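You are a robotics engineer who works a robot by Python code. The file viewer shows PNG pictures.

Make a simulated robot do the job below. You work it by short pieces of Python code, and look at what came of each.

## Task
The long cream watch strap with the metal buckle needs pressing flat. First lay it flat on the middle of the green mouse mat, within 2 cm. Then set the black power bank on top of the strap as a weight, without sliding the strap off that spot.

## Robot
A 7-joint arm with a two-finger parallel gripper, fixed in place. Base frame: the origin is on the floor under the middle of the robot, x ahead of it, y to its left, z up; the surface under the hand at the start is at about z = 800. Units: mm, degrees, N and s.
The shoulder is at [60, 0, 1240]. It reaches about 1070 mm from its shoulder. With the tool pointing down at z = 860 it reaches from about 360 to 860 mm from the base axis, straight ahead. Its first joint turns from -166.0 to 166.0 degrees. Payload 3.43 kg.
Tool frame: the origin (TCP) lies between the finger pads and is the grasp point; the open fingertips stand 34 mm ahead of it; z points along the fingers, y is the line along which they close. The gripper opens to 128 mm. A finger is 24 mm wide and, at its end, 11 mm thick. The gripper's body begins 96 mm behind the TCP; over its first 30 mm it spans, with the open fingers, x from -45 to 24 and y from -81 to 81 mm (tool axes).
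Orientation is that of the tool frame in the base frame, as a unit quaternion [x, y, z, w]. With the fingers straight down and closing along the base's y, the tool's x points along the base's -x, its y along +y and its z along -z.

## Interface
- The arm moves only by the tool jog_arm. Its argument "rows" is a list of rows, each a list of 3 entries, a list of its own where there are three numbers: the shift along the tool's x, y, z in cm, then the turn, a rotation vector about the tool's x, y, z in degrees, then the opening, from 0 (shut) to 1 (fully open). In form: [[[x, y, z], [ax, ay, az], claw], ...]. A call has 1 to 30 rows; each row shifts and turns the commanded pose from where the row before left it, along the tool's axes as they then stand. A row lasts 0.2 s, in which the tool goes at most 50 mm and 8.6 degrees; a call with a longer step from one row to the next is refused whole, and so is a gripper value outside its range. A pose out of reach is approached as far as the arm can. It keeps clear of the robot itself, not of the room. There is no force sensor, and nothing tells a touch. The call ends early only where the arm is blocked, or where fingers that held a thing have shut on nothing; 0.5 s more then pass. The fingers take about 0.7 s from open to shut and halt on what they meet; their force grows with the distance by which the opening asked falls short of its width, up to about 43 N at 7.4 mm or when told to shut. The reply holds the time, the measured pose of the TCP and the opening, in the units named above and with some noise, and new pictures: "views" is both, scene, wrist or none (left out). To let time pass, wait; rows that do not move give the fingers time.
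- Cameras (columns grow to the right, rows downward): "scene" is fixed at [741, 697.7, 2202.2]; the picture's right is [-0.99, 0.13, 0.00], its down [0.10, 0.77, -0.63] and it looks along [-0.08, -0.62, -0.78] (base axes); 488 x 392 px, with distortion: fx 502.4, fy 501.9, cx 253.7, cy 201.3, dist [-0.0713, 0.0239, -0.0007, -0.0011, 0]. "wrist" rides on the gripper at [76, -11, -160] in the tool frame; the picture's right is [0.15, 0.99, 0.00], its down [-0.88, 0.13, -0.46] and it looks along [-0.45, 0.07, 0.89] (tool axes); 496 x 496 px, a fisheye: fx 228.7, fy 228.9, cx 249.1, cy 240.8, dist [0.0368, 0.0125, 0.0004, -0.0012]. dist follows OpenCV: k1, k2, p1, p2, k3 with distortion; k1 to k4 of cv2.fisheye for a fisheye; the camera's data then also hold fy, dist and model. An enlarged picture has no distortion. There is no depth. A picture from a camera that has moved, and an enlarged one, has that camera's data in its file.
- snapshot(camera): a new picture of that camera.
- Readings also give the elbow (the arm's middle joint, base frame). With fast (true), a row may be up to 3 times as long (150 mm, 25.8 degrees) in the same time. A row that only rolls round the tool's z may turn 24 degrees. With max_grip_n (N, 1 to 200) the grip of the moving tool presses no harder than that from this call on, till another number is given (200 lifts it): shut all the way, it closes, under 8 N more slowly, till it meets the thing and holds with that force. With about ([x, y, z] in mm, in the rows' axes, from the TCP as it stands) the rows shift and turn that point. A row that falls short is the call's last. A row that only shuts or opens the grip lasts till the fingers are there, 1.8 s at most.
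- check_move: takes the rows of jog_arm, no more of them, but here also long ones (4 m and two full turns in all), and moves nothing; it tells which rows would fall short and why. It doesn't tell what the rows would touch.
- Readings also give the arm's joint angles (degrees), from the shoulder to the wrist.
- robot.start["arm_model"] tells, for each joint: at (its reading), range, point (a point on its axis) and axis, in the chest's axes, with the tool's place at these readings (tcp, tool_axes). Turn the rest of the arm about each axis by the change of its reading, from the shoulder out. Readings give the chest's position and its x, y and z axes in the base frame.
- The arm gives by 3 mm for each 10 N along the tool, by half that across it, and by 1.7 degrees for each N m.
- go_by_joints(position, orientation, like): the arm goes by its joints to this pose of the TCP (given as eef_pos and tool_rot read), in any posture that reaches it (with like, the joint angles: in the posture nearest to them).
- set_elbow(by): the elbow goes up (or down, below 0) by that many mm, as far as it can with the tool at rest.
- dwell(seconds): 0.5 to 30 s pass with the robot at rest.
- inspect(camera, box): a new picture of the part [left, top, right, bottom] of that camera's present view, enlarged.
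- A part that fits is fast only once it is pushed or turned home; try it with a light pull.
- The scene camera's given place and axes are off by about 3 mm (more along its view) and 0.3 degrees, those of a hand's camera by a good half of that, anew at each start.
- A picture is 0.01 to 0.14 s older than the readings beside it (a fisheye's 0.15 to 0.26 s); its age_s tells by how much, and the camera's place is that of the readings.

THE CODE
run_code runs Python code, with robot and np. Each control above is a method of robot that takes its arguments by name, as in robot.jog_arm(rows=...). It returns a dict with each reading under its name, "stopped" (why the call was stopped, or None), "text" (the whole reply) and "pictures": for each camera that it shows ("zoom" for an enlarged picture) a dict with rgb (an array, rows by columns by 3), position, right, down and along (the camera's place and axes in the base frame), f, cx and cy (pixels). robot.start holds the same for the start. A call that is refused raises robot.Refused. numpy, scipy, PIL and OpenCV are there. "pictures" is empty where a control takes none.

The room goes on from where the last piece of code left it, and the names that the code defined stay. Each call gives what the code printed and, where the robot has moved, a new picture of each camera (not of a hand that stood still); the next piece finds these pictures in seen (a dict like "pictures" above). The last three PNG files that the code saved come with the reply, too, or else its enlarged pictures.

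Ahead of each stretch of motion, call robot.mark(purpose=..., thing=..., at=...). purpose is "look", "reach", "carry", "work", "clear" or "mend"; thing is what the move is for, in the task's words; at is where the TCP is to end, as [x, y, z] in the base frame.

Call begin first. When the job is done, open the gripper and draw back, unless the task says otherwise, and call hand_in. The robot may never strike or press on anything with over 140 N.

Request:
begin()

```text
The code runs in /workdir/runs/start0.
time_s: 0.0
eef_pos: [643.7, -17.9, 1018.8]
tool_rot: [-0.001, 1.0, 0.0, 0.0]
finger_gap: 128.2
joint angles: [48.8, 91.9, -87.6, 101.3, -87.7, 92.0, -127.4]
elbow: [375.7, -298.4, 1256.2]
chest position: [59.5, 0.1, 1239.7]
chest axes: [[1.0, -0.0002, 0.0001], [0.0002, 1.0, 0.0], [-0.0001, 0.0, 1.0]]
at 0 s; pictures: scene, wrist
```

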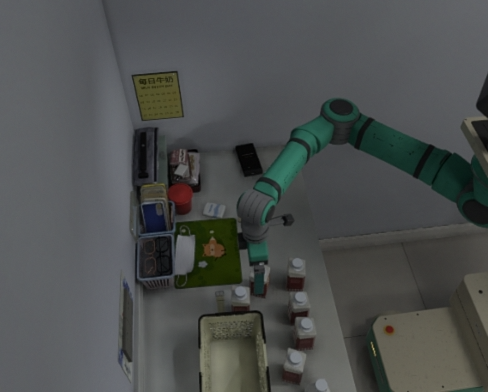

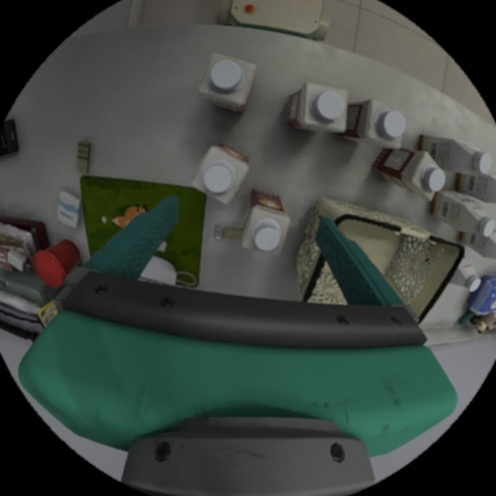

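```python
from PIL import Image
print(robot.start.keys())
print(robot.start['text'])
print(robot.start['arm_model'])
for k,p in robot.start['pictures'].items():
    print(k,{a:b for a,b in p.items() if a!='rgb'})
z1=robot.inspect(camera='scene',box=[130,130,330,330])
z2=robot.inspect(camera='scene',box=[190,255,270,335])
z3=robot.inspect(camera='wrist',box=[185,185,305,285])
for z in (z1,z2,z3):
    p=z['pictures']['zoom']
    print({a:b for a,b in p.items() if a!='rgb'},p['rgb'].shape)
```

```text
dict_keys(['stopped', 'text', 'time_s', 'eef_pos', 'tool_rot', 'finger_gap', 'joint angles', 'elbow', 'chest position', 'chest axes', 'pictures', 'arm_model'])
time_s: 0.0
eef_pos: [643.7, -17.9, 1018.8]
tool_rot: [-0.001, 1.0, 0.0, 0.0]
finger_gap: 128.2
joint angles: [48.8, 91.9, -87.6, 101.3, -87.7, 92.0, -127.4]
elbow: [375.7, -298.4, 1256.2]
chest position: [59.5, 0.1, 1239.7]
chest axes: [[1.0, -0.0002, 0.0001], [0.0002, 1.0, 0.0], [-0.0001, 0.0, 1.0]]
{'at': [48.77, 91.89, -87.57, 101.27, -87.67, 92.01, -127.4], 'range': [[-164.0, 164.0], [-84.0, 124.0], [-147.0, 147.0], [2.0, 147.0], [-164.0, 164.0], [-115.0, 115.0], [-172.0, 172.0]], 'point': [[0.1, 0.1, 100.2], [0.1, 0.1, 0.2], [86.0, -97.9, 4.5], [316.8, -299.8, 16.2], [423.8, -226.6, 22.1], [583.0, -18.6, 31.3], [583.0, -18.6, -38.7]], 'axis': [[-0.0001, 0.0, -1.0], [-0.752, -0.6591, 0.0001], [0.6588, -0.7516, 0.0329], [-0.0535, -0.0031, 0.9986], [0.6073, 0.7937, 0.035], [-0.7942, 0.6076, 0.0], [-0.0001, 0.0, -1.0]], 'slides': [False, False, False, False, False, False, False], 'tcp': [583.0, -18.6, -219.7], 'tool_axes': [[-1.0, 0.0003, 0.0001], [0.0003, 1.0, 0.0], [-0.0001, 0.0, -1.0]]}
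scene {'position': array([ 741. ,  697.7, 2202.2]), 'right': array([-0.9915,  0.1303,  0.    ]), 'down': array([ 0.1017,  0.7736, -0.6254]), 'along': array([-0.0815, -0.6201, -0.7803]), 'f': 502.4, 'cx': 253.7, 'cy': 201.3, 'fy': 501.9, 'dist': array([-0.0713,  0.0239, -0.0007, -0.0011,  0.    ]), 'model': 'radial', 'age_s': 0.069}
wrist {'position': array([ 568.2,  -29.9, 1180.8]), 'right': array([-1.453e-01,  9.894e-01,  1.000e-04]), 'down': array([0.8813, 0.1295, 0.4546]), 'along': array([ 0.4498,  0.0661, -0.8907]), 'f': 228.7, 'cx': 249.1, 'cy': 240.8, 'fy': 228.9, 'dist': array([ 0.0368,  0.0125,  0.0004, -0.0012]), 'model': 'fisheye', 'age_s': 0.198}
{'position': array([ 741. ,  697.7, 2202.2]), 'right': array([-0.9915,  0.1303,  0.    ]), 'down': array([ 0.1017,  0.7736, -0.6254]), 'along': array([-0.0815, -0.6201, -0.7803]), 'f': 975.8, 'cx': 290.4, 'cy': 139.2, 'age_s': 0.069} (392, 488, 3)
{'position': array([ 741. ,  697.7, 2202.2]), 'right': array([-0.9915,  0.1303,  0.    ]), 'down': array([ 0.1017,  0.7736, -0.6254]), 'along': array([-0.0815, -0.6201, -0.7803]), 'f': 2431.7, 'cx': 359.0, 'cy': -260.4, 'age_s': 0.069} (392, 488, 3)
{'position': array([ 568.2,  -29.9, 1180.8]), 'right': array([-1.453e-01,  9.894e-01,  1.000e-04]), 'down': array([0.8813, 0.1295, 0.4546]), 'along': array([ 0.4498,  0.0661, -0.8907]), 'f': 908.6, 'cx': 265.5, 'cy': 272.4, 'age_s': 0.198} (496, 496, 3)
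at 0 s; pictures: 002_zoom.png, 003_zoom.png, 004_zoom.png
```

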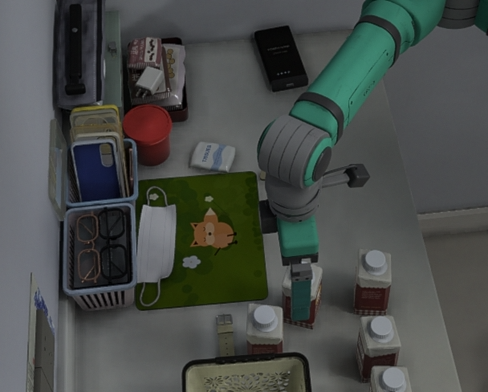

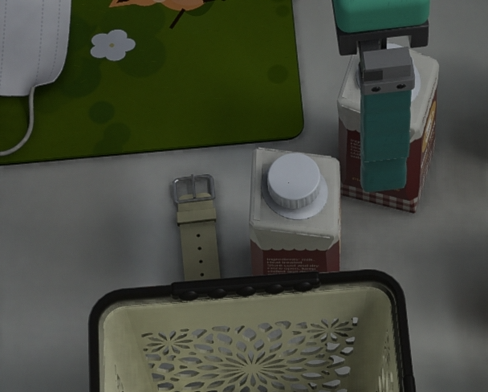

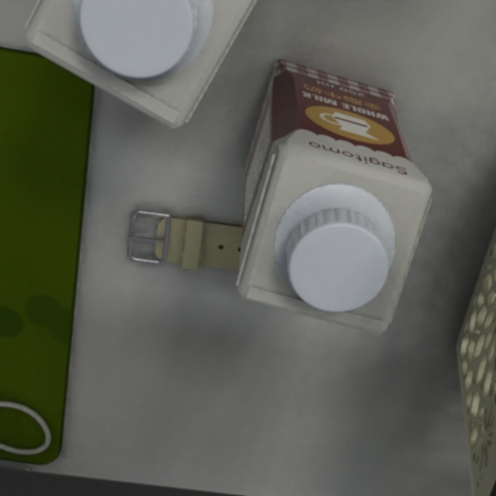

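```python
import cv2
from scipy.spatial.transform import Rotation as Rot
def ray(p,u,v):
    f=p['f'];fy=p.get('fy',f)
    K=np.array([[f,0,p['cx']],[0,fy,p['cy']],[0,0,1.]])
    pt=np.array([[[u,v]]],float)
    m=p.get('model')
    if m=='fisheye': xy=cv2.fisheye.undistortPoints(pt,K,np.array(p['dist'],float)).ravel()
    elif m=='radial': xy=cv2.undistortPoints(pt,K,np.array(p['dist'],float)).ravel()
    else: xy=np.array([(u-p['cx'])/f,(v-p['cy'])/fy])
    d=xy[0]*p['right']+xy[1]*p['down']+p['along']
    return d/np.linalg.norm(d)
def onz(p,u,v,z=800):
    d=ray(p,u,v);return p['position']+d*(z-p['position'][2])/d[2]
def proj(p,P):
    P=np.atleast_2d(np.array(P,float))-p['position']
    C=np.stack([P@p['right'],P@p['down'],P@p['along']],1)
    f=p['f'];fy=p.get('fy',f);m=p.get('model')
    if m=='fisheye':
        r=np.hypot(C[:,0],C[:,1]);th=np.arctan2(r,C[:,2]);k=p['dist']
        td=th*(1+k[0]*th**2+k[1]*th**4+k[2]*th**6+k[3]*th**8)
        x=C[:,0]/np.maximum(r,1e-9)*td;y=C[:,1]/np.maximum(r,1e-9)*td
    else:
        x=C[:,0]/C[:,2];y=C[:,1]/C[:,2]
        if m=='radial':
            k1,k2,p1,p2,k3=p['dist'];r2=x*x+y*y;s=1+k1*r2+k2*r2**2+k3*r2**3
            x,y=x*s+2*p1*x*y+p2*(r2+2*x*x),y*s+p1*(r2+2*y*y)+2*p2*x*y
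    return np.stack([f*x+p['cx'],fy*y+p['cy']],1)
def tri(*obs):
    A=np.zeros((3,3));b=np.zeros(3);L=[]
    for p,u,v in obs:
        d=ray(p,u,v);M=np.eye(3)-np.outer(d,d);A+=M;b+=M@p['position'];L.append((M,p['position']))
    X=np.linalg.solve(A,b)
    return X.round(1),[round(float(np.linalg.norm(M@(X-o))),1) for M,o in L]
def zoom(cam,box): return robot.inspect(camera=cam,box=box)['pictures']['zoom']
def save(p,name,s=2,g=0.7):
    a=p['rgb'] if isinstance(p,dict) else p
    a=(255*(a/255.)**g).astype(np.uint8)
    Image.fromarray(cv2.resize(a,None,fx=s,fy=s,interpolation=cv2.INTER_CUBIC)).save(name)
def ortho(p,x0,x1,y0,y1,z=800,s=2):
    # rows: x rising downward ; cols: y rising to the right
    xs=np.arange(x0,x1,1/s);ys=np.arange(y0,y1,1/s)
    X,Y=np.meshgrid(xs,ys,indexing='ij')
    uv=proj(p,np.stack([X.ravel(),Y.ravel(),np.full(X.size,z)],1)).astype(np.float32)
    return cv2.remap(np.ascontiguousarray(p['rgb']),uv[:,0].reshape(X.shape),uv[:,1].reshape(X.shape),cv2.INTER_CUBIC)
S1=z1['pictures']['zoom'];S2=z2['pictures']['zoom'];W1=z3['pictures']['zoom']
W2=zoom('wrist',[45,120,125,200])
S3=zoom('scene',[215,130,285,190])
W3=zoom('wrist',[60,160,220,300])
save(W2,'a.png');save(S3,'b.png');save(W3,'c.png')
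```

```text
at 0 s; pictures: a.png, b.png, c.png
```

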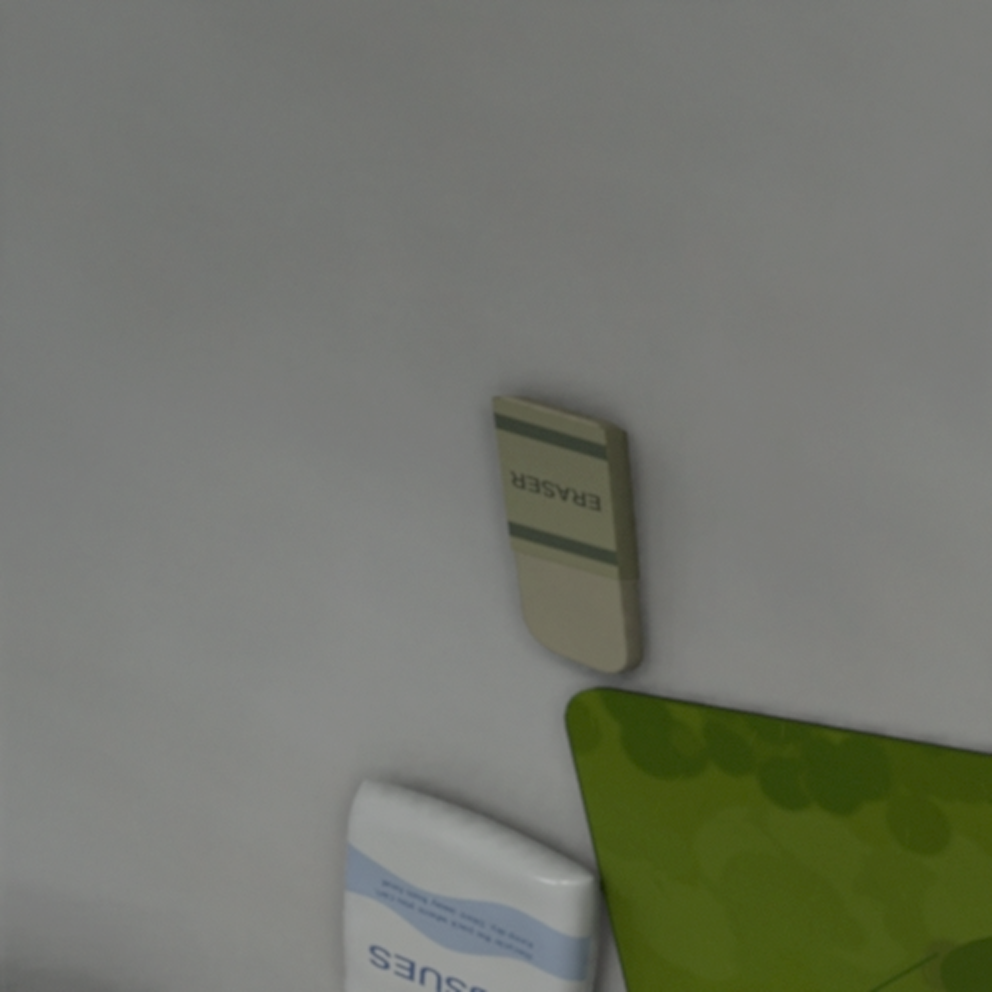

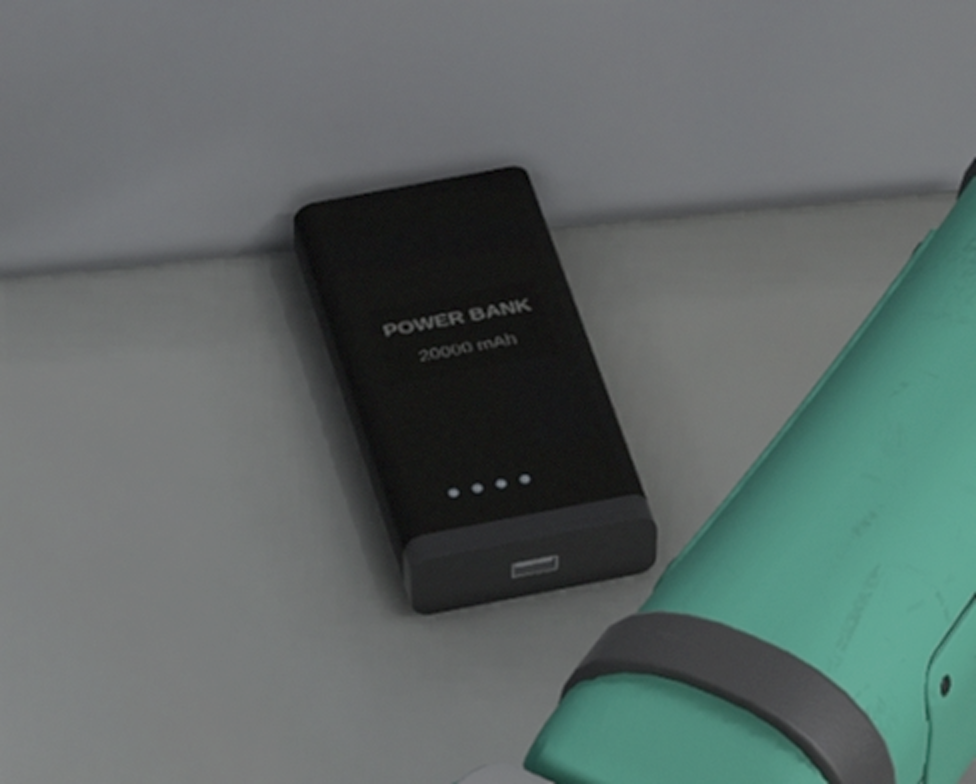

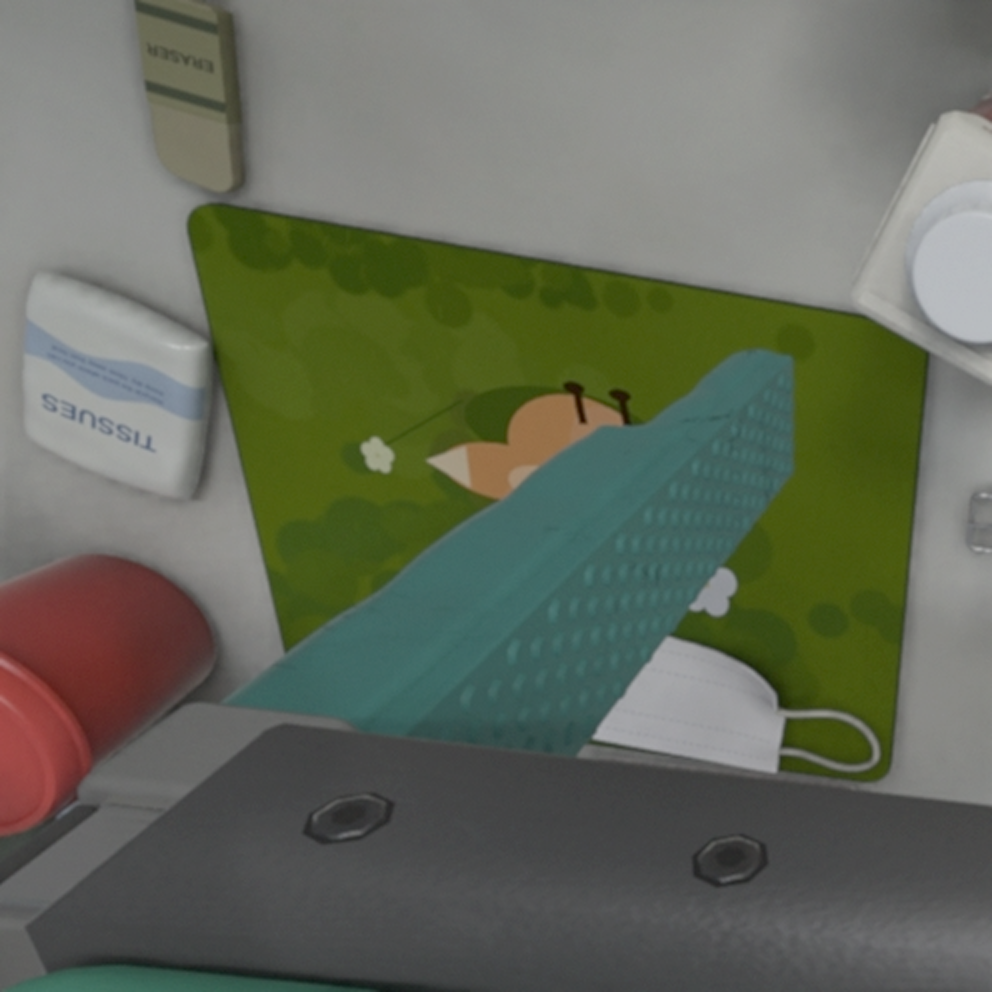

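```python
S4=zoom('scene',[165,210,260,295])
save(S2,'a.png');save(W1,'b.png');save(S4,'c.png')
```

```text
at 0 s; pictures: a.png, b.png, c.png
```

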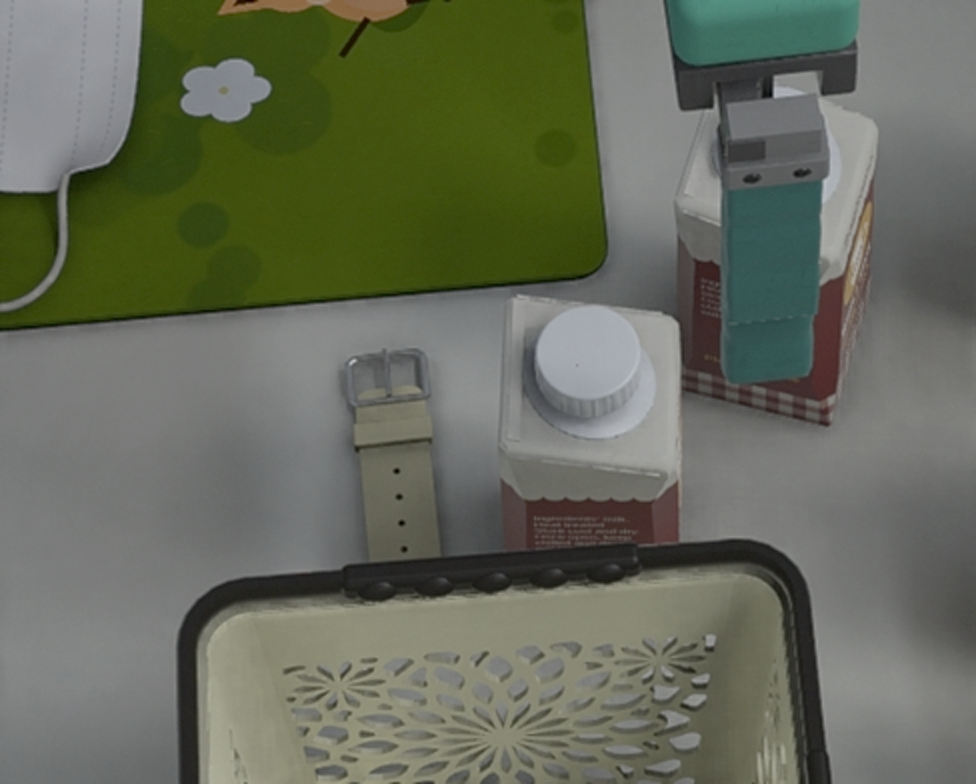

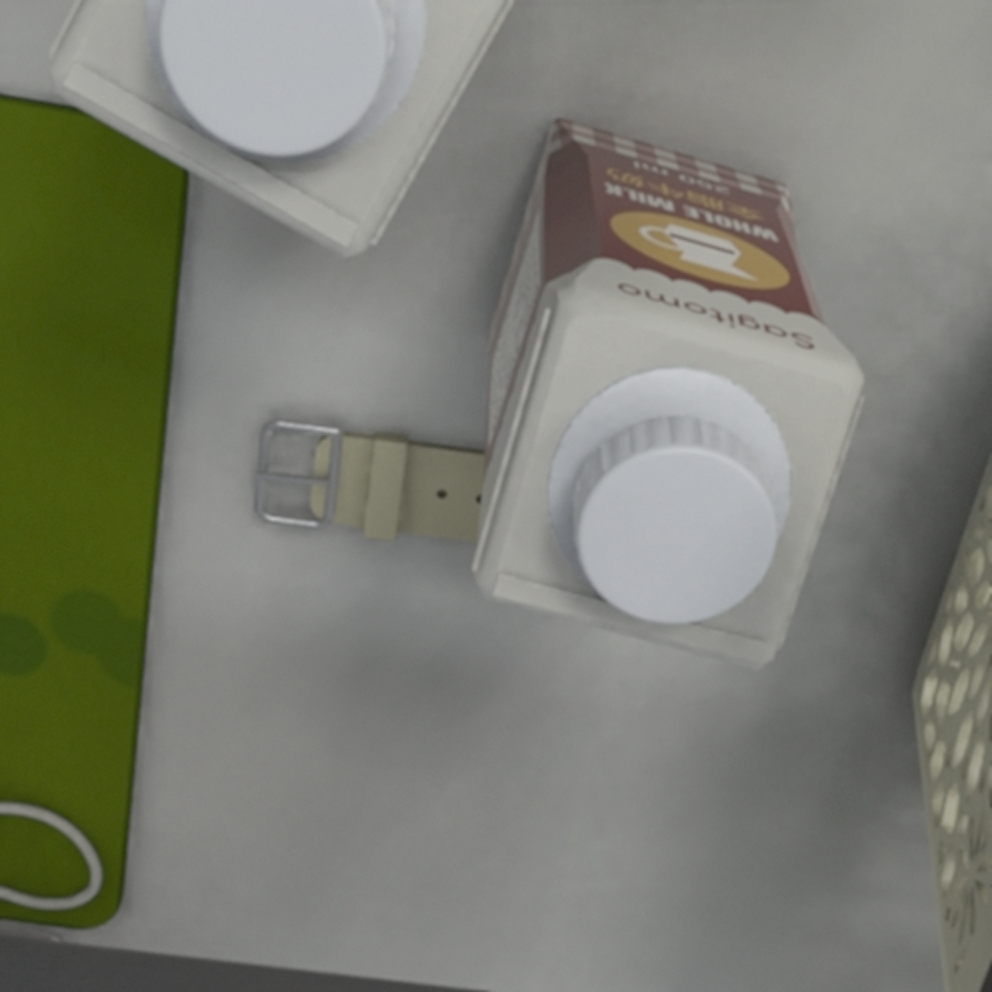

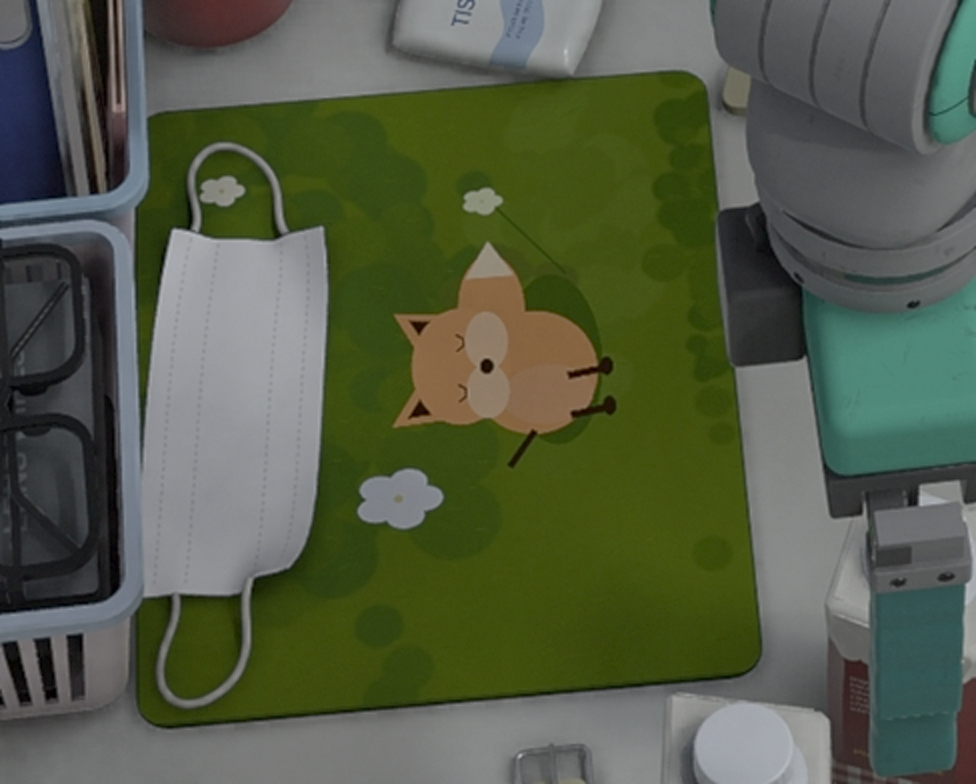

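```python
h=lambda u,v,s=2:((u+.5)/s-.5,(v+.5)/s-.5)
def T2(pa,a,pb,b,s=2): return tri((pa,*h(*a,s)),(pb,*h(*b,s)))
print('hole1',T2(S2,(396,471),W1,(442,494)))
print('hole2',T2(S2,(399,497),W1,(480,499)))
print('buckle tip',T2(S2,(385,350),W1,(258,476)))
print('cap',T2(S2,(588,353),W1,(677,535)))
print('cart corner',T2(S2,(515,298),W1,(495,592)))
print('cart corner2',T2(S2,(508,440),W1,(770,655)))
print('flower',T2(S4,(482,201),W3,(377,454)))
print('tail',T2(S4,(487,242),W3,(426,460)))
print('foot',T2(S4,(606,366),W3,(573,388)))
print('spot',T2(S2,(204,224),W1,(13,644)))
for n,a in [('TL',(132,112)),('TR',(706,68)),('BR',(764,674)),('BL',(136,728)),('nose',(487,366)),('mask1',(326,227)),('mask2',(322,440)),('mask3',(292,568))]:
    print(n,onz(S4,*h(*a),803).round(1))
for n,a in [('TR',(182,200)),('BR',(932,327)),('BL',(888,783))]:
    print(n,onz(W3,*h(*a),803).round(1))
for a in [(258,476),(442,494),(410,446),(400,531),(483,453),(476,540),(555,120),(790,185)]:
    print(a,onz(W1,*h(*a),803).round(1))
for a in [(385,350),(396,471),(404,549),(361,450),(431,446),(370,560),(441,555)]:
    print(a,onz(S2,*h(*a),803).round(1))
for a,z in [((295,207),825),((523,165),825),((655,515),825),((407,562),825),((413,616),800),((657,570),800),((0,278),800),((950,192),800)]:
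    print(a,onz(S3,*h(*a),z).round(1))
W4=zoom('wrist',[270,180,420,330]);S5=zoom('scene',[185,295,285,392]);W5=zoom('wrist',[0,100,60,175])
save(W4,'a.png');save(S5,'b.png');save(W5,'c.png')
```

```text
hole1 (array([747.8, -25. , 807.6]), [1.2, 1.2])
hole2 (array([747.7, -16.2, 807.3]), [1.1, 1.1])
buckle tip (array([747.6, -66.4, 810.8]), [1.1, 1.1])
cap (array([688.4,   9.7, 934.2]), [0.7, 0.7])
cart corner (array([707.3, -16. , 925. ]), [0.9, 0.9])
cart corner2 (array([713.6,  29.9, 924. ]), [1.6, 1.6])
flower (array([ 754. , -298.4,  803.3]), [1.6, 1.6])
tail (array([ 753.5, -279.3,  804. ]), [1.5, 1.5])
foot (array([ 714.9, -218.6,  805.7]), [1.3, 1.3])
spot (array([ 802.3, -121.7,  806.8]), [1.7, 1.7])
TL [ 881.6 -358.6  803. ]
TR [ 664.8 -351.   803. ]
BR [673.3 -89.2 803. ]
BL [888.4 -96.4 803. ]
nose [ 757.9 -227.5  803. ]
mask1 [ 812.1 -296.3  803. ]
mask2 [ 818.8 -203.8  803. ]
mask3 [ 832.3 -152.5  803. ]
TR [ 665.9 -346.8  803. ]
BR [672.5 -85.9 803. ]
BL [886.7 -92.9 803. ]
(258, 476) [750.5 -66.4 803. ]
(442, 494) [748.9 -24.2 803. ]
(410, 446) [737.9 -32.8 803. ]
(400, 531) [759.7 -32.7 803. ]
(483, 453) [737.3 -16.2 803. ]
(476, 540) [759.5 -14.9 803. ]
(555, 120) [659.8 -11.5 803. ]
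(790, 185) [666.2  39.9 803. ]
(385, 350) [748.4 -71.7 803. ]
(396, 471) [748.7 -28.4 803. ]
(404, 549) [748.6  -1.2 803. ]
(361, 450) [759.  -37.1 803. ]
(431, 446) [736.9 -35.6 803. ]
(370, 560) [759.5   1.2 803. ]
(441, 555) [737.3   2.4 803. ]
(295, 207) [ 632.3 -678.3  825. ]
(523, 165) [ 563.1 -686.9  825. ]
(655, 515) [ 544.1 -542.5  825. ]
(407, 562) [ 616.1 -533.9  825. ]
(413, 616) [ 614.6 -535.5  800. ]
(657, 570) [ 543.  -543.8  800. ]
(0, 278) [ 720.9 -685.1  800. ]
(950, 192) [ 433.5 -683.8  800. ]
at 0 s; pictures: a.png, b.png, c.png
```

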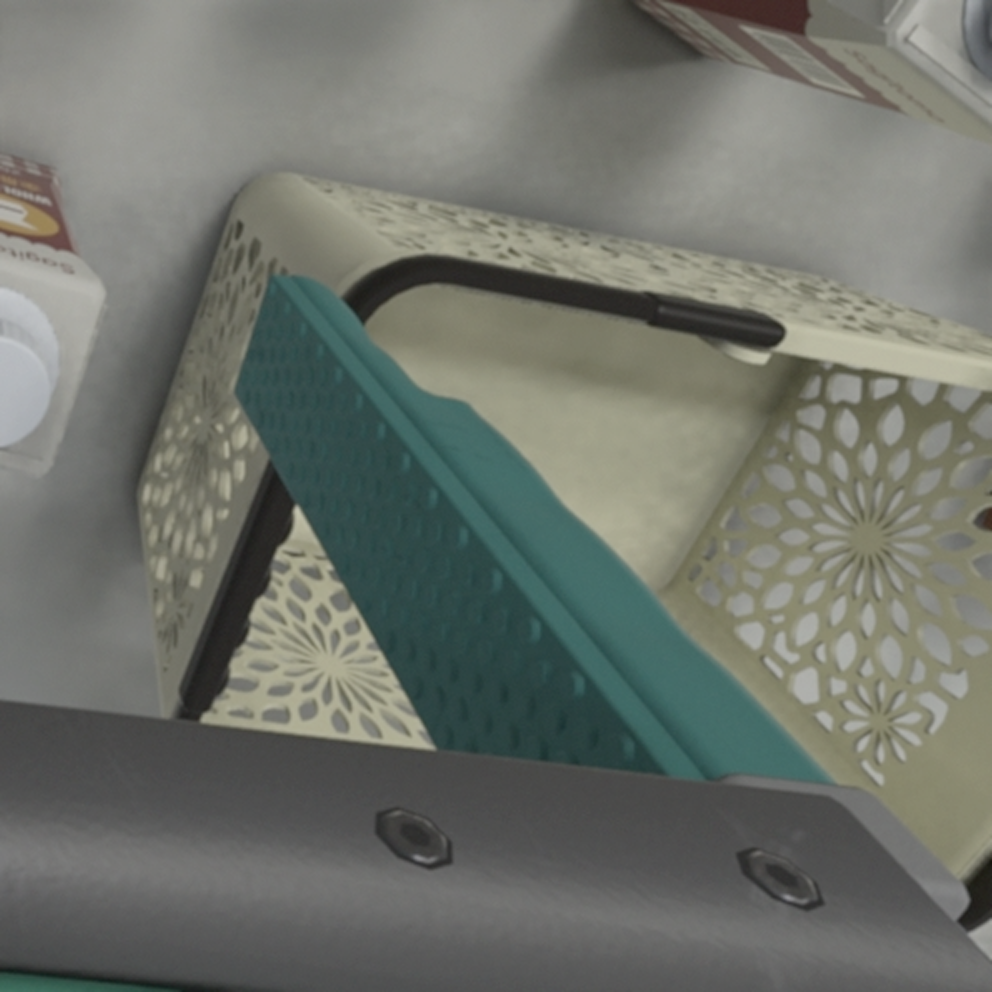

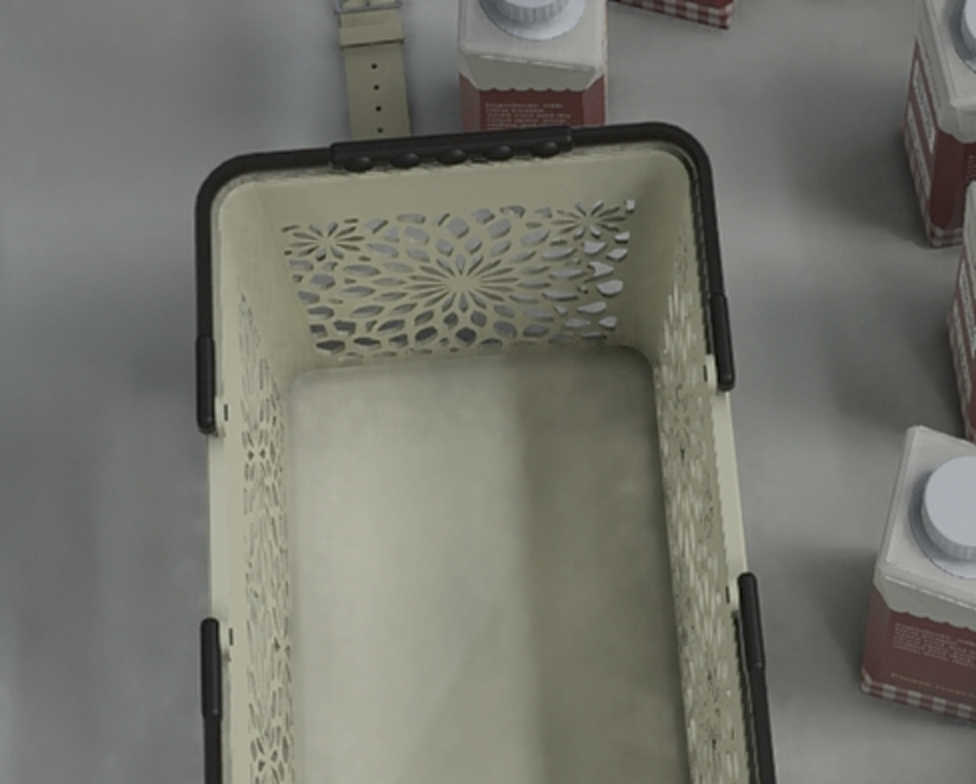

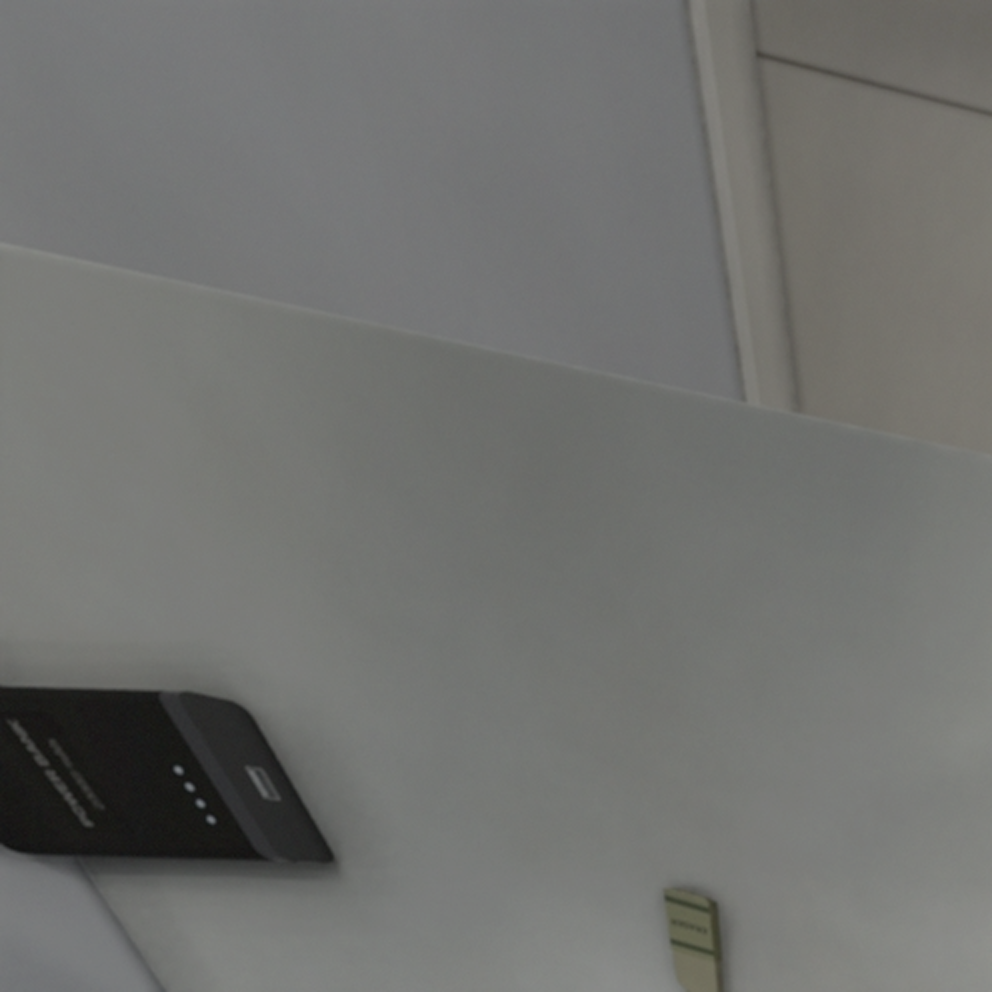

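```python
print('led',T2(S3,(453,492),W5,(211,820)),T2(S3,(525,479),W5,(178,770)))
print('P',T2(S3,(386,332),W5,(86,826)),'K',T2(S3,(529,304),W5,(13,720)))
print('usb',T2(S3,(535,567),W5,(263,783)))
print('corner',T2(S3,(415,615),W5,(334,861)))
print('basket hinge',T2(S5,(726,385),W4,(780,330)))
print('basket handle end',T2(S5,(333,155),W4,(192,705)))
print('basket flower',T2(S5,(462,283),W4,(205,432)))
for a in [(240,195),(137,495),(300,175)]: print(onz(W4,*h(*a),802).round(1))
for a in [(75,862),(165,990),(0,243),(990,455)]: print('edge',onz(W5,*h(*a),802).round(1))
print('carton2',T2(S2,(678,200),W1,(352,255)), onz(W1,*h(52,62),925), onz(W1,*h(272,40),934))
for a in [(475,570),(770,662),(862,378),(550,285)]: print('c1',onz(W1,*h(*a),918).round(1))
S6=zoom('scene',[225,180,305,300]);S7=zoom('scene',[125,175,205,295])
save(S6,'a.png');save(S7,'b.png');save(robot.start['pictures']['wrist'],'c.png')
```

```text
led (array([ 600. , -562.8,  820.2]), [0.7, 0.7]) (array([ 578.8, -565.1,  820.4]), [0.4, 0.4])
P (array([ 612.2, -623.8,  824.7]), [0.7, 0.7]) K (array([ 568.4, -635. ,  819.4]), [0.3, 0.3])
usb (array([ 578.8, -543. ,  807.1]), [0.4, 0.4])
corner (array([ 614. , -537.8,  797.4]), [0.4, 0.4])
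basket hinge (array([642. , 177.2, 947.1]), [1.0, 1.0])
basket handle end (array([764.6,  77.8, 946.4]), [0.2, 0.2])
basket flower (array([725.2,  91.7, 863.2]), [0.7, 0.7])
[666.3 102.2 802. ]
[786.8  96.2 802. ]
[656.7 120.1 802. ]
edge [ 636.2 -680.4  802. ]
edge [ 706.4 -676.7  802. ]
edge [ 398.8 -547.   802. ]
edge [ 398.7 -151.   802. ]
carton2 (array([655.3, -44.3, 922.9]), [0.6, 0.6]) [632.36311528 -87.90891212 925.        ] [622.9141583  -56.88163061 934.        ]
c1 [706.7 -18.9 918. ]
c1 [716.9  32.4 918. ]
c1 [664.6  36.1 918. ]
c1 [656.8 -14.1 918. ]
at 0 s; pictures: a.png, b.png, c.png
```

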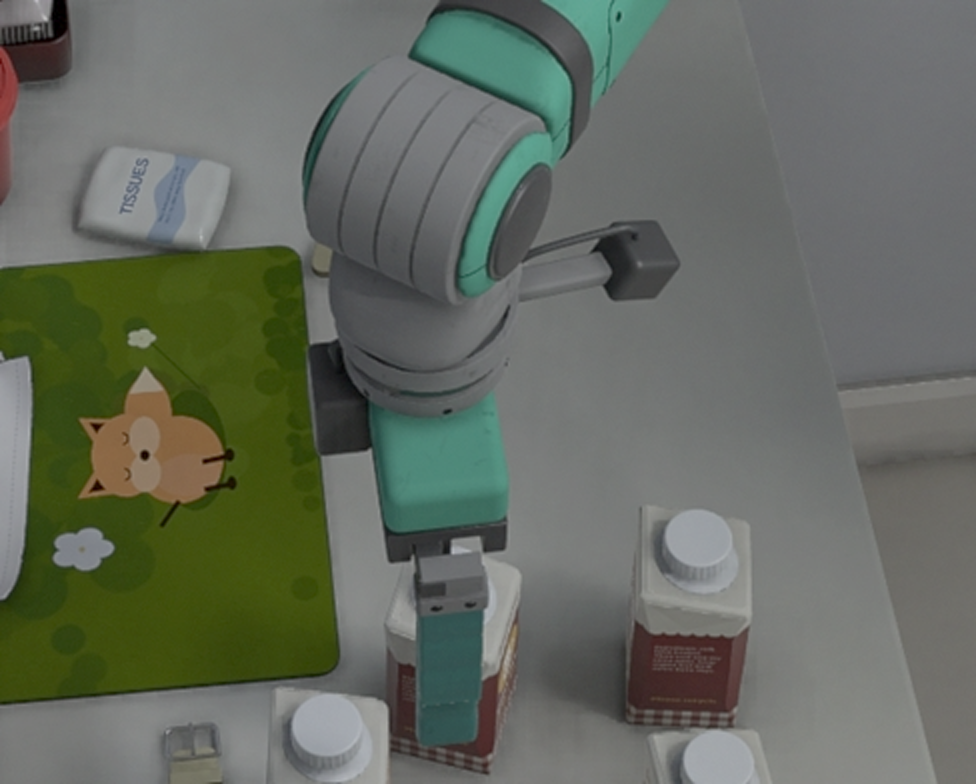

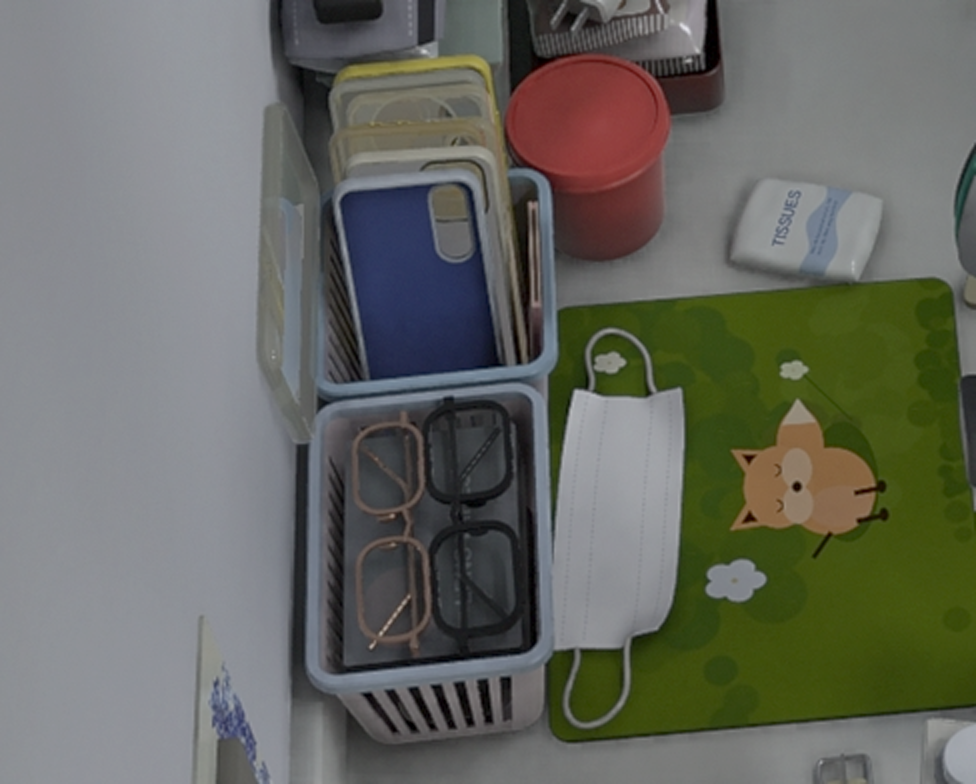

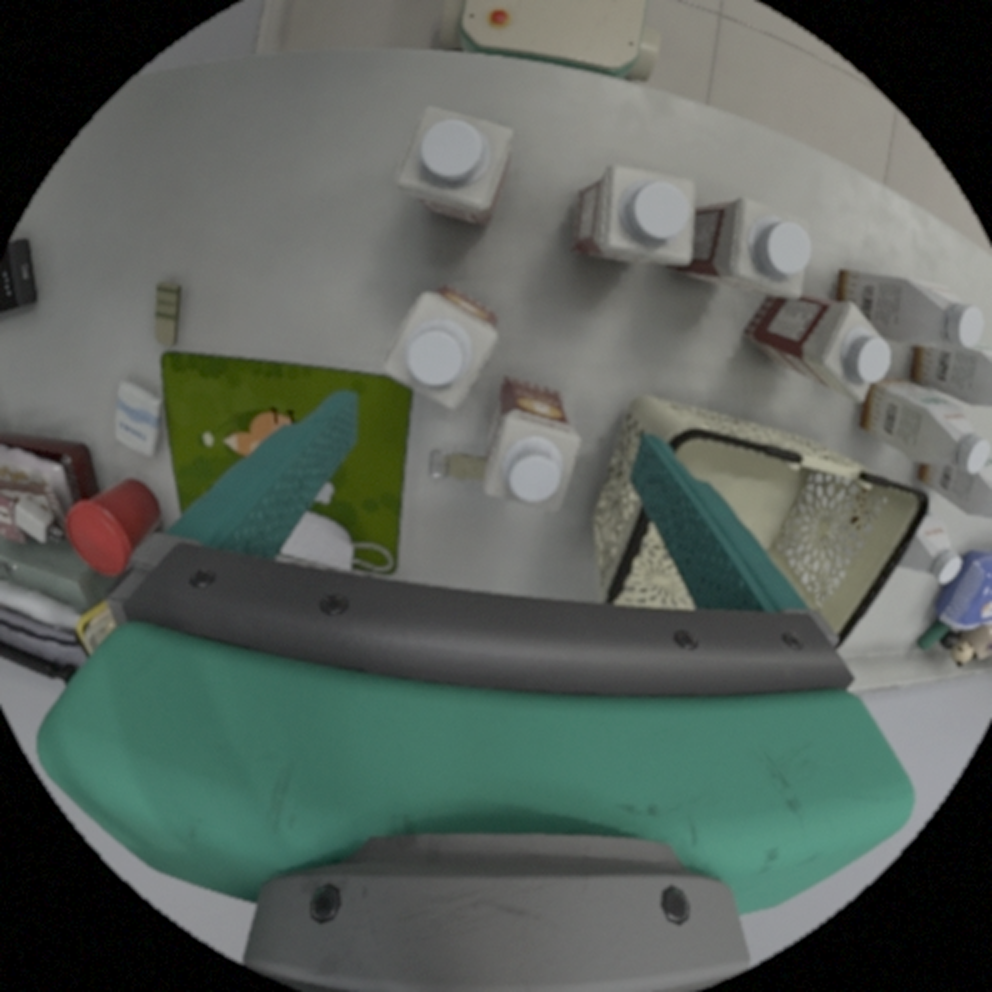

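```python
from scipy.spatial.transform import Slerp
from scipy.interpolate import CubicSpline
def meas(n=8,verbose=False):
    P=[];Q=[];G=[];C=[]
    for i in range(n):
        r=robot.snapshot(camera='wrist')
        P.append(r['eef_pos']);Q.append(r['tool_rot']);G.append(r['finger_gap']);C.append(list(r['pictures'].values())[0]['position'])
    if verbose: print(np.std(P,0),np.std(C,0),np.mean(C,0),np.std(Q,0))
    return np.mean(P,0),Rot.from_quat(Q).mean(),np.mean(G)
r=robot.snapshot(camera='wrist');print(r.keys(),r['text'])
def Rtool(yaw,lean=0):
    # yaw: heading of tool x in base; lean: fingers point toward -tool x
    x=np.array([np.cos(np.radians(yaw)),np.sin(np.radians(yaw)),0]);z=np.array([0,0,-1.])
    R=Rot.from_matrix(np.stack([x,np.cross(z,x),z],1))
    return R*Rot.from_rotvec([0,-np.radians(lean),0])
def mkrows(p0,R0,poses):
    rows=[];p=np.array(p0,float);R=R0
    for q,Q,g in poses:
        d=R.inv().apply(np.array(q)-p)/10;w=(R.inv()*Q).as_rotvec(degrees=True)
        rows.append([[float(a) for a in d],[float(a) for a in w],float(np.clip(g/128,0,1))]);p=np.array(q,float);R=Q
    return rows
p0=np.array(robot.start['eef_pos']);R0=Rot.from_quat(robot.start['tool_rot'])
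print(Rtool(97,10).as_matrix().round(2))
test=[([748.5,-38,985],Rtool(90),40),([748.5,-38,835],Rtool(90),40),([771,-250,840],Rtool(89),40),([589,-608,900],Rtool(97,10),100),([589,-605,838],Rtool(97,10),100),([770,-215,848],Rtool(89,10),100)]
print(robot.check_move(rows=mkrows(p0,R0,test))['text'])
test=[([748.5,-38,985],Rtool(90),40),([748.5,-38,835],Rtool(90),40),([771,-250,840],Rtool(89),40),([589,-608,900],Rtool(97,0),100),([589,-608,838],Rtool(97,0),100),([770,-215,848],Rtool(89,0),100)]
print(robot.check_move(rows=mkrows(p0,R0,test))['text'])
```

```text
dict_keys(['stopped', 'text', 'taken', 'pictures']) taken
[[-0.12  0.99  0.02]
 [ 0.98  0.12 -0.17]
 [-0.17  0.   -0.98]]
every row is in reach
every row is in reach
at 0 s; pictures: scene, wrist
```

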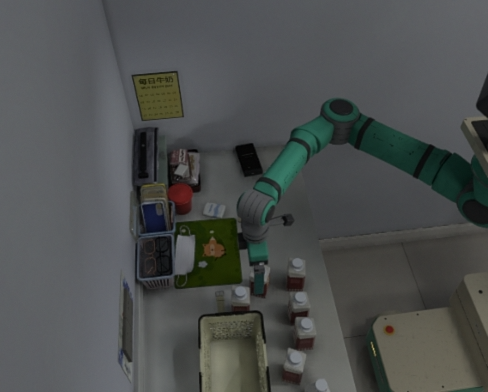

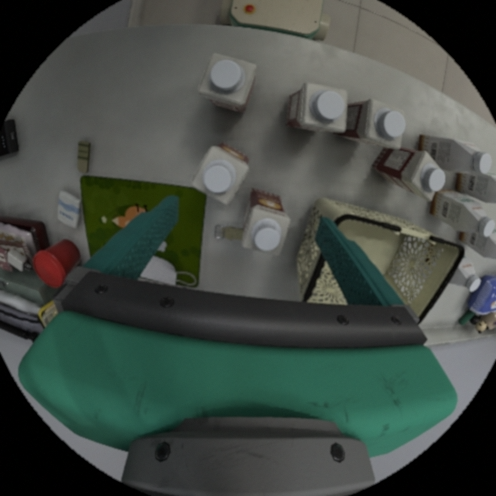

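```python
def campos(n=8):
    L=[robot.snapshot(camera='wrist')['pictures']['wrist'] for i in range(n)]
    P=np.array([l['position'] for l in L]);A=np.array([l['along'] for l in L])
    return P.mean(0).round(2),P.std(0).round(2),A.mean(0).round(4),A.std(0).round(4)
print(campos())
cmd=dict(p=np.array([643.6,-18.3,1019.8]),R=Rtool(180),g=128.)
def ease(t,a=0.25):
    t=np.clip(t,0,1);v=1/(1-a)
    return v*t*t/(2*a) if t<a else (1-v*(1-t)**2/(2*a) if t>1-a else v*(t-a/2))
def run(poses,**kw):
    rows=mkrows(cmd['p'],cmd['R'],poses)
    r=robot.jog_arm(rows=rows,**kw)
    cmd.update(p=np.array(poses[-1][0],float),R=poses[-1][1],g=poses[-1][2])
    print(r['text']);print('stopped',r['stopped'],'err',(np.array(r['eef_pos'])-cmd['p']).round(1),(Rot.from_quat(r['tool_rot'])*cmd['R'].inv()).as_rotvec(degrees=True).round(2))
    return r
def bez(ctrl,s):
    c=np.array(ctrl,float);ts=np.linspace(0,1,201)
    from math import comb
    n=len(c)-1
    B=sum(comb(n,i)*np.outer((1-ts)**(n-i)*ts**i,c[i]) for i in range(n+1))
    L=np.r_[0,np.cumsum(np.linalg.norm(np.diff(B,axis=0),axis=1))]
    return np.array([np.interp(s*L[-1],L,B[:,k]) for k in range(3)])
def path(ctrl,R1,g1,n,rs=(0,1),gs=(0,1),a=0.25):
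    sl=Slerp([0,1],Rot.concatenate([cmd['R'],R1]));out=[]
    for i in range(1,n+1):
        s=ease(i/n,a)
        out.append((bez([cmd['p']]+list(ctrl),s),sl(np.clip((s-rs[0])/(rs[1]-rs[0]),0,1)),cmd['g']+(g1-cmd['g'])*np.clip((s-gs[0])/(gs[1]-gs[0]),0,1)))
    return out
P=path([[748.5,-40,1020],[748.5,-40,965]],Rtool(90),38,15)
for q,Q,g in P: print(q.round(),round(g))
robot.mark(purpose='reach',thing='long cream watch strap',at=[748.5,-40,965])
r=run(P)
```

```text
(array([ 568.2,  -29.9, 1180.8]), array([0., 0., 0.]), array([ 0.4498,  0.0661, -0.8907]), array([0., 0., 0.]))
[ 645.  -19. 1020.] 127
[ 650.  -20. 1020.] 124
[ 658.  -21. 1020.] 118
[ 668.  -23. 1019.] 111
[ 680.  -26. 1018.] 103
[ 692.  -28. 1016.] 95
[ 703.  -31. 1014.] 87
[ 714.  -33. 1010.] 79
[ 725.  -35. 1005.] 71
[734. -37. 998.] 63
[742. -39. 989.] 55
[747. -40. 979.] 48
[748. -40. 971.] 42
[748. -40. 967.] 39
[748. -40. 965.] 38
time_s: 3.3
eef_pos: [747.8, -40.5, 965.9]
tool_rot: [0.706, 0.708, -0.001, -0.003]
finger_gap: 39.2
joint angles: [39.6, 88.7, -91.5, 77.6, -90.8, 88.5, -52.1]
elbow: [419.8, -242.7, 1229.5]
joints allow a turn about the tool's z of: [220.0, -120.0]
chest position: [59.6, 0.1, 1239.7]
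chest axes: [[1.0, -0.0002, 0.0], [0.0002, 1.0, 0.0], [0.0, 0.0, 1.0]]
stopped None err [-0.7 -0.5  0.9] [0.16 0.32 0.16]
at 3 s; pictures: scene, wrist
```

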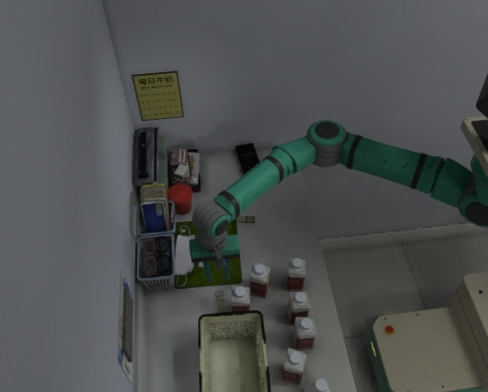

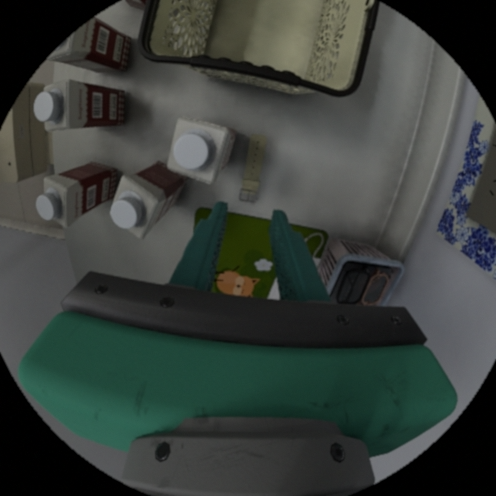

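```python
WA=seen['wrist']
W6=zoom('wrist',[205,125,295,215]);S8=zoom('scene',[175,215,265,315]);W7=zoom('wrist',[150,105,340,305])
print({a:b for a,b in W6.items() if a!='rgb'})
save(W6,'a.png');save(S8,'b.png');save(W7,'c.png')
```

```text
{'position': array([ 738.6,   34.4, 1124.8]), 'right': array([ 0.989 ,  0.1479, -0.0055]), 'down': array([ 0.1341, -0.8796,  0.4563]), 'along': array([ 0.0627, -0.452 , -0.8899]), 'f': 1123.8, 'cx': 242.9, 'cy': 623.0, 'age_s': 0.208}
at 3 s; pictures: a.png, b.png, c.png
```

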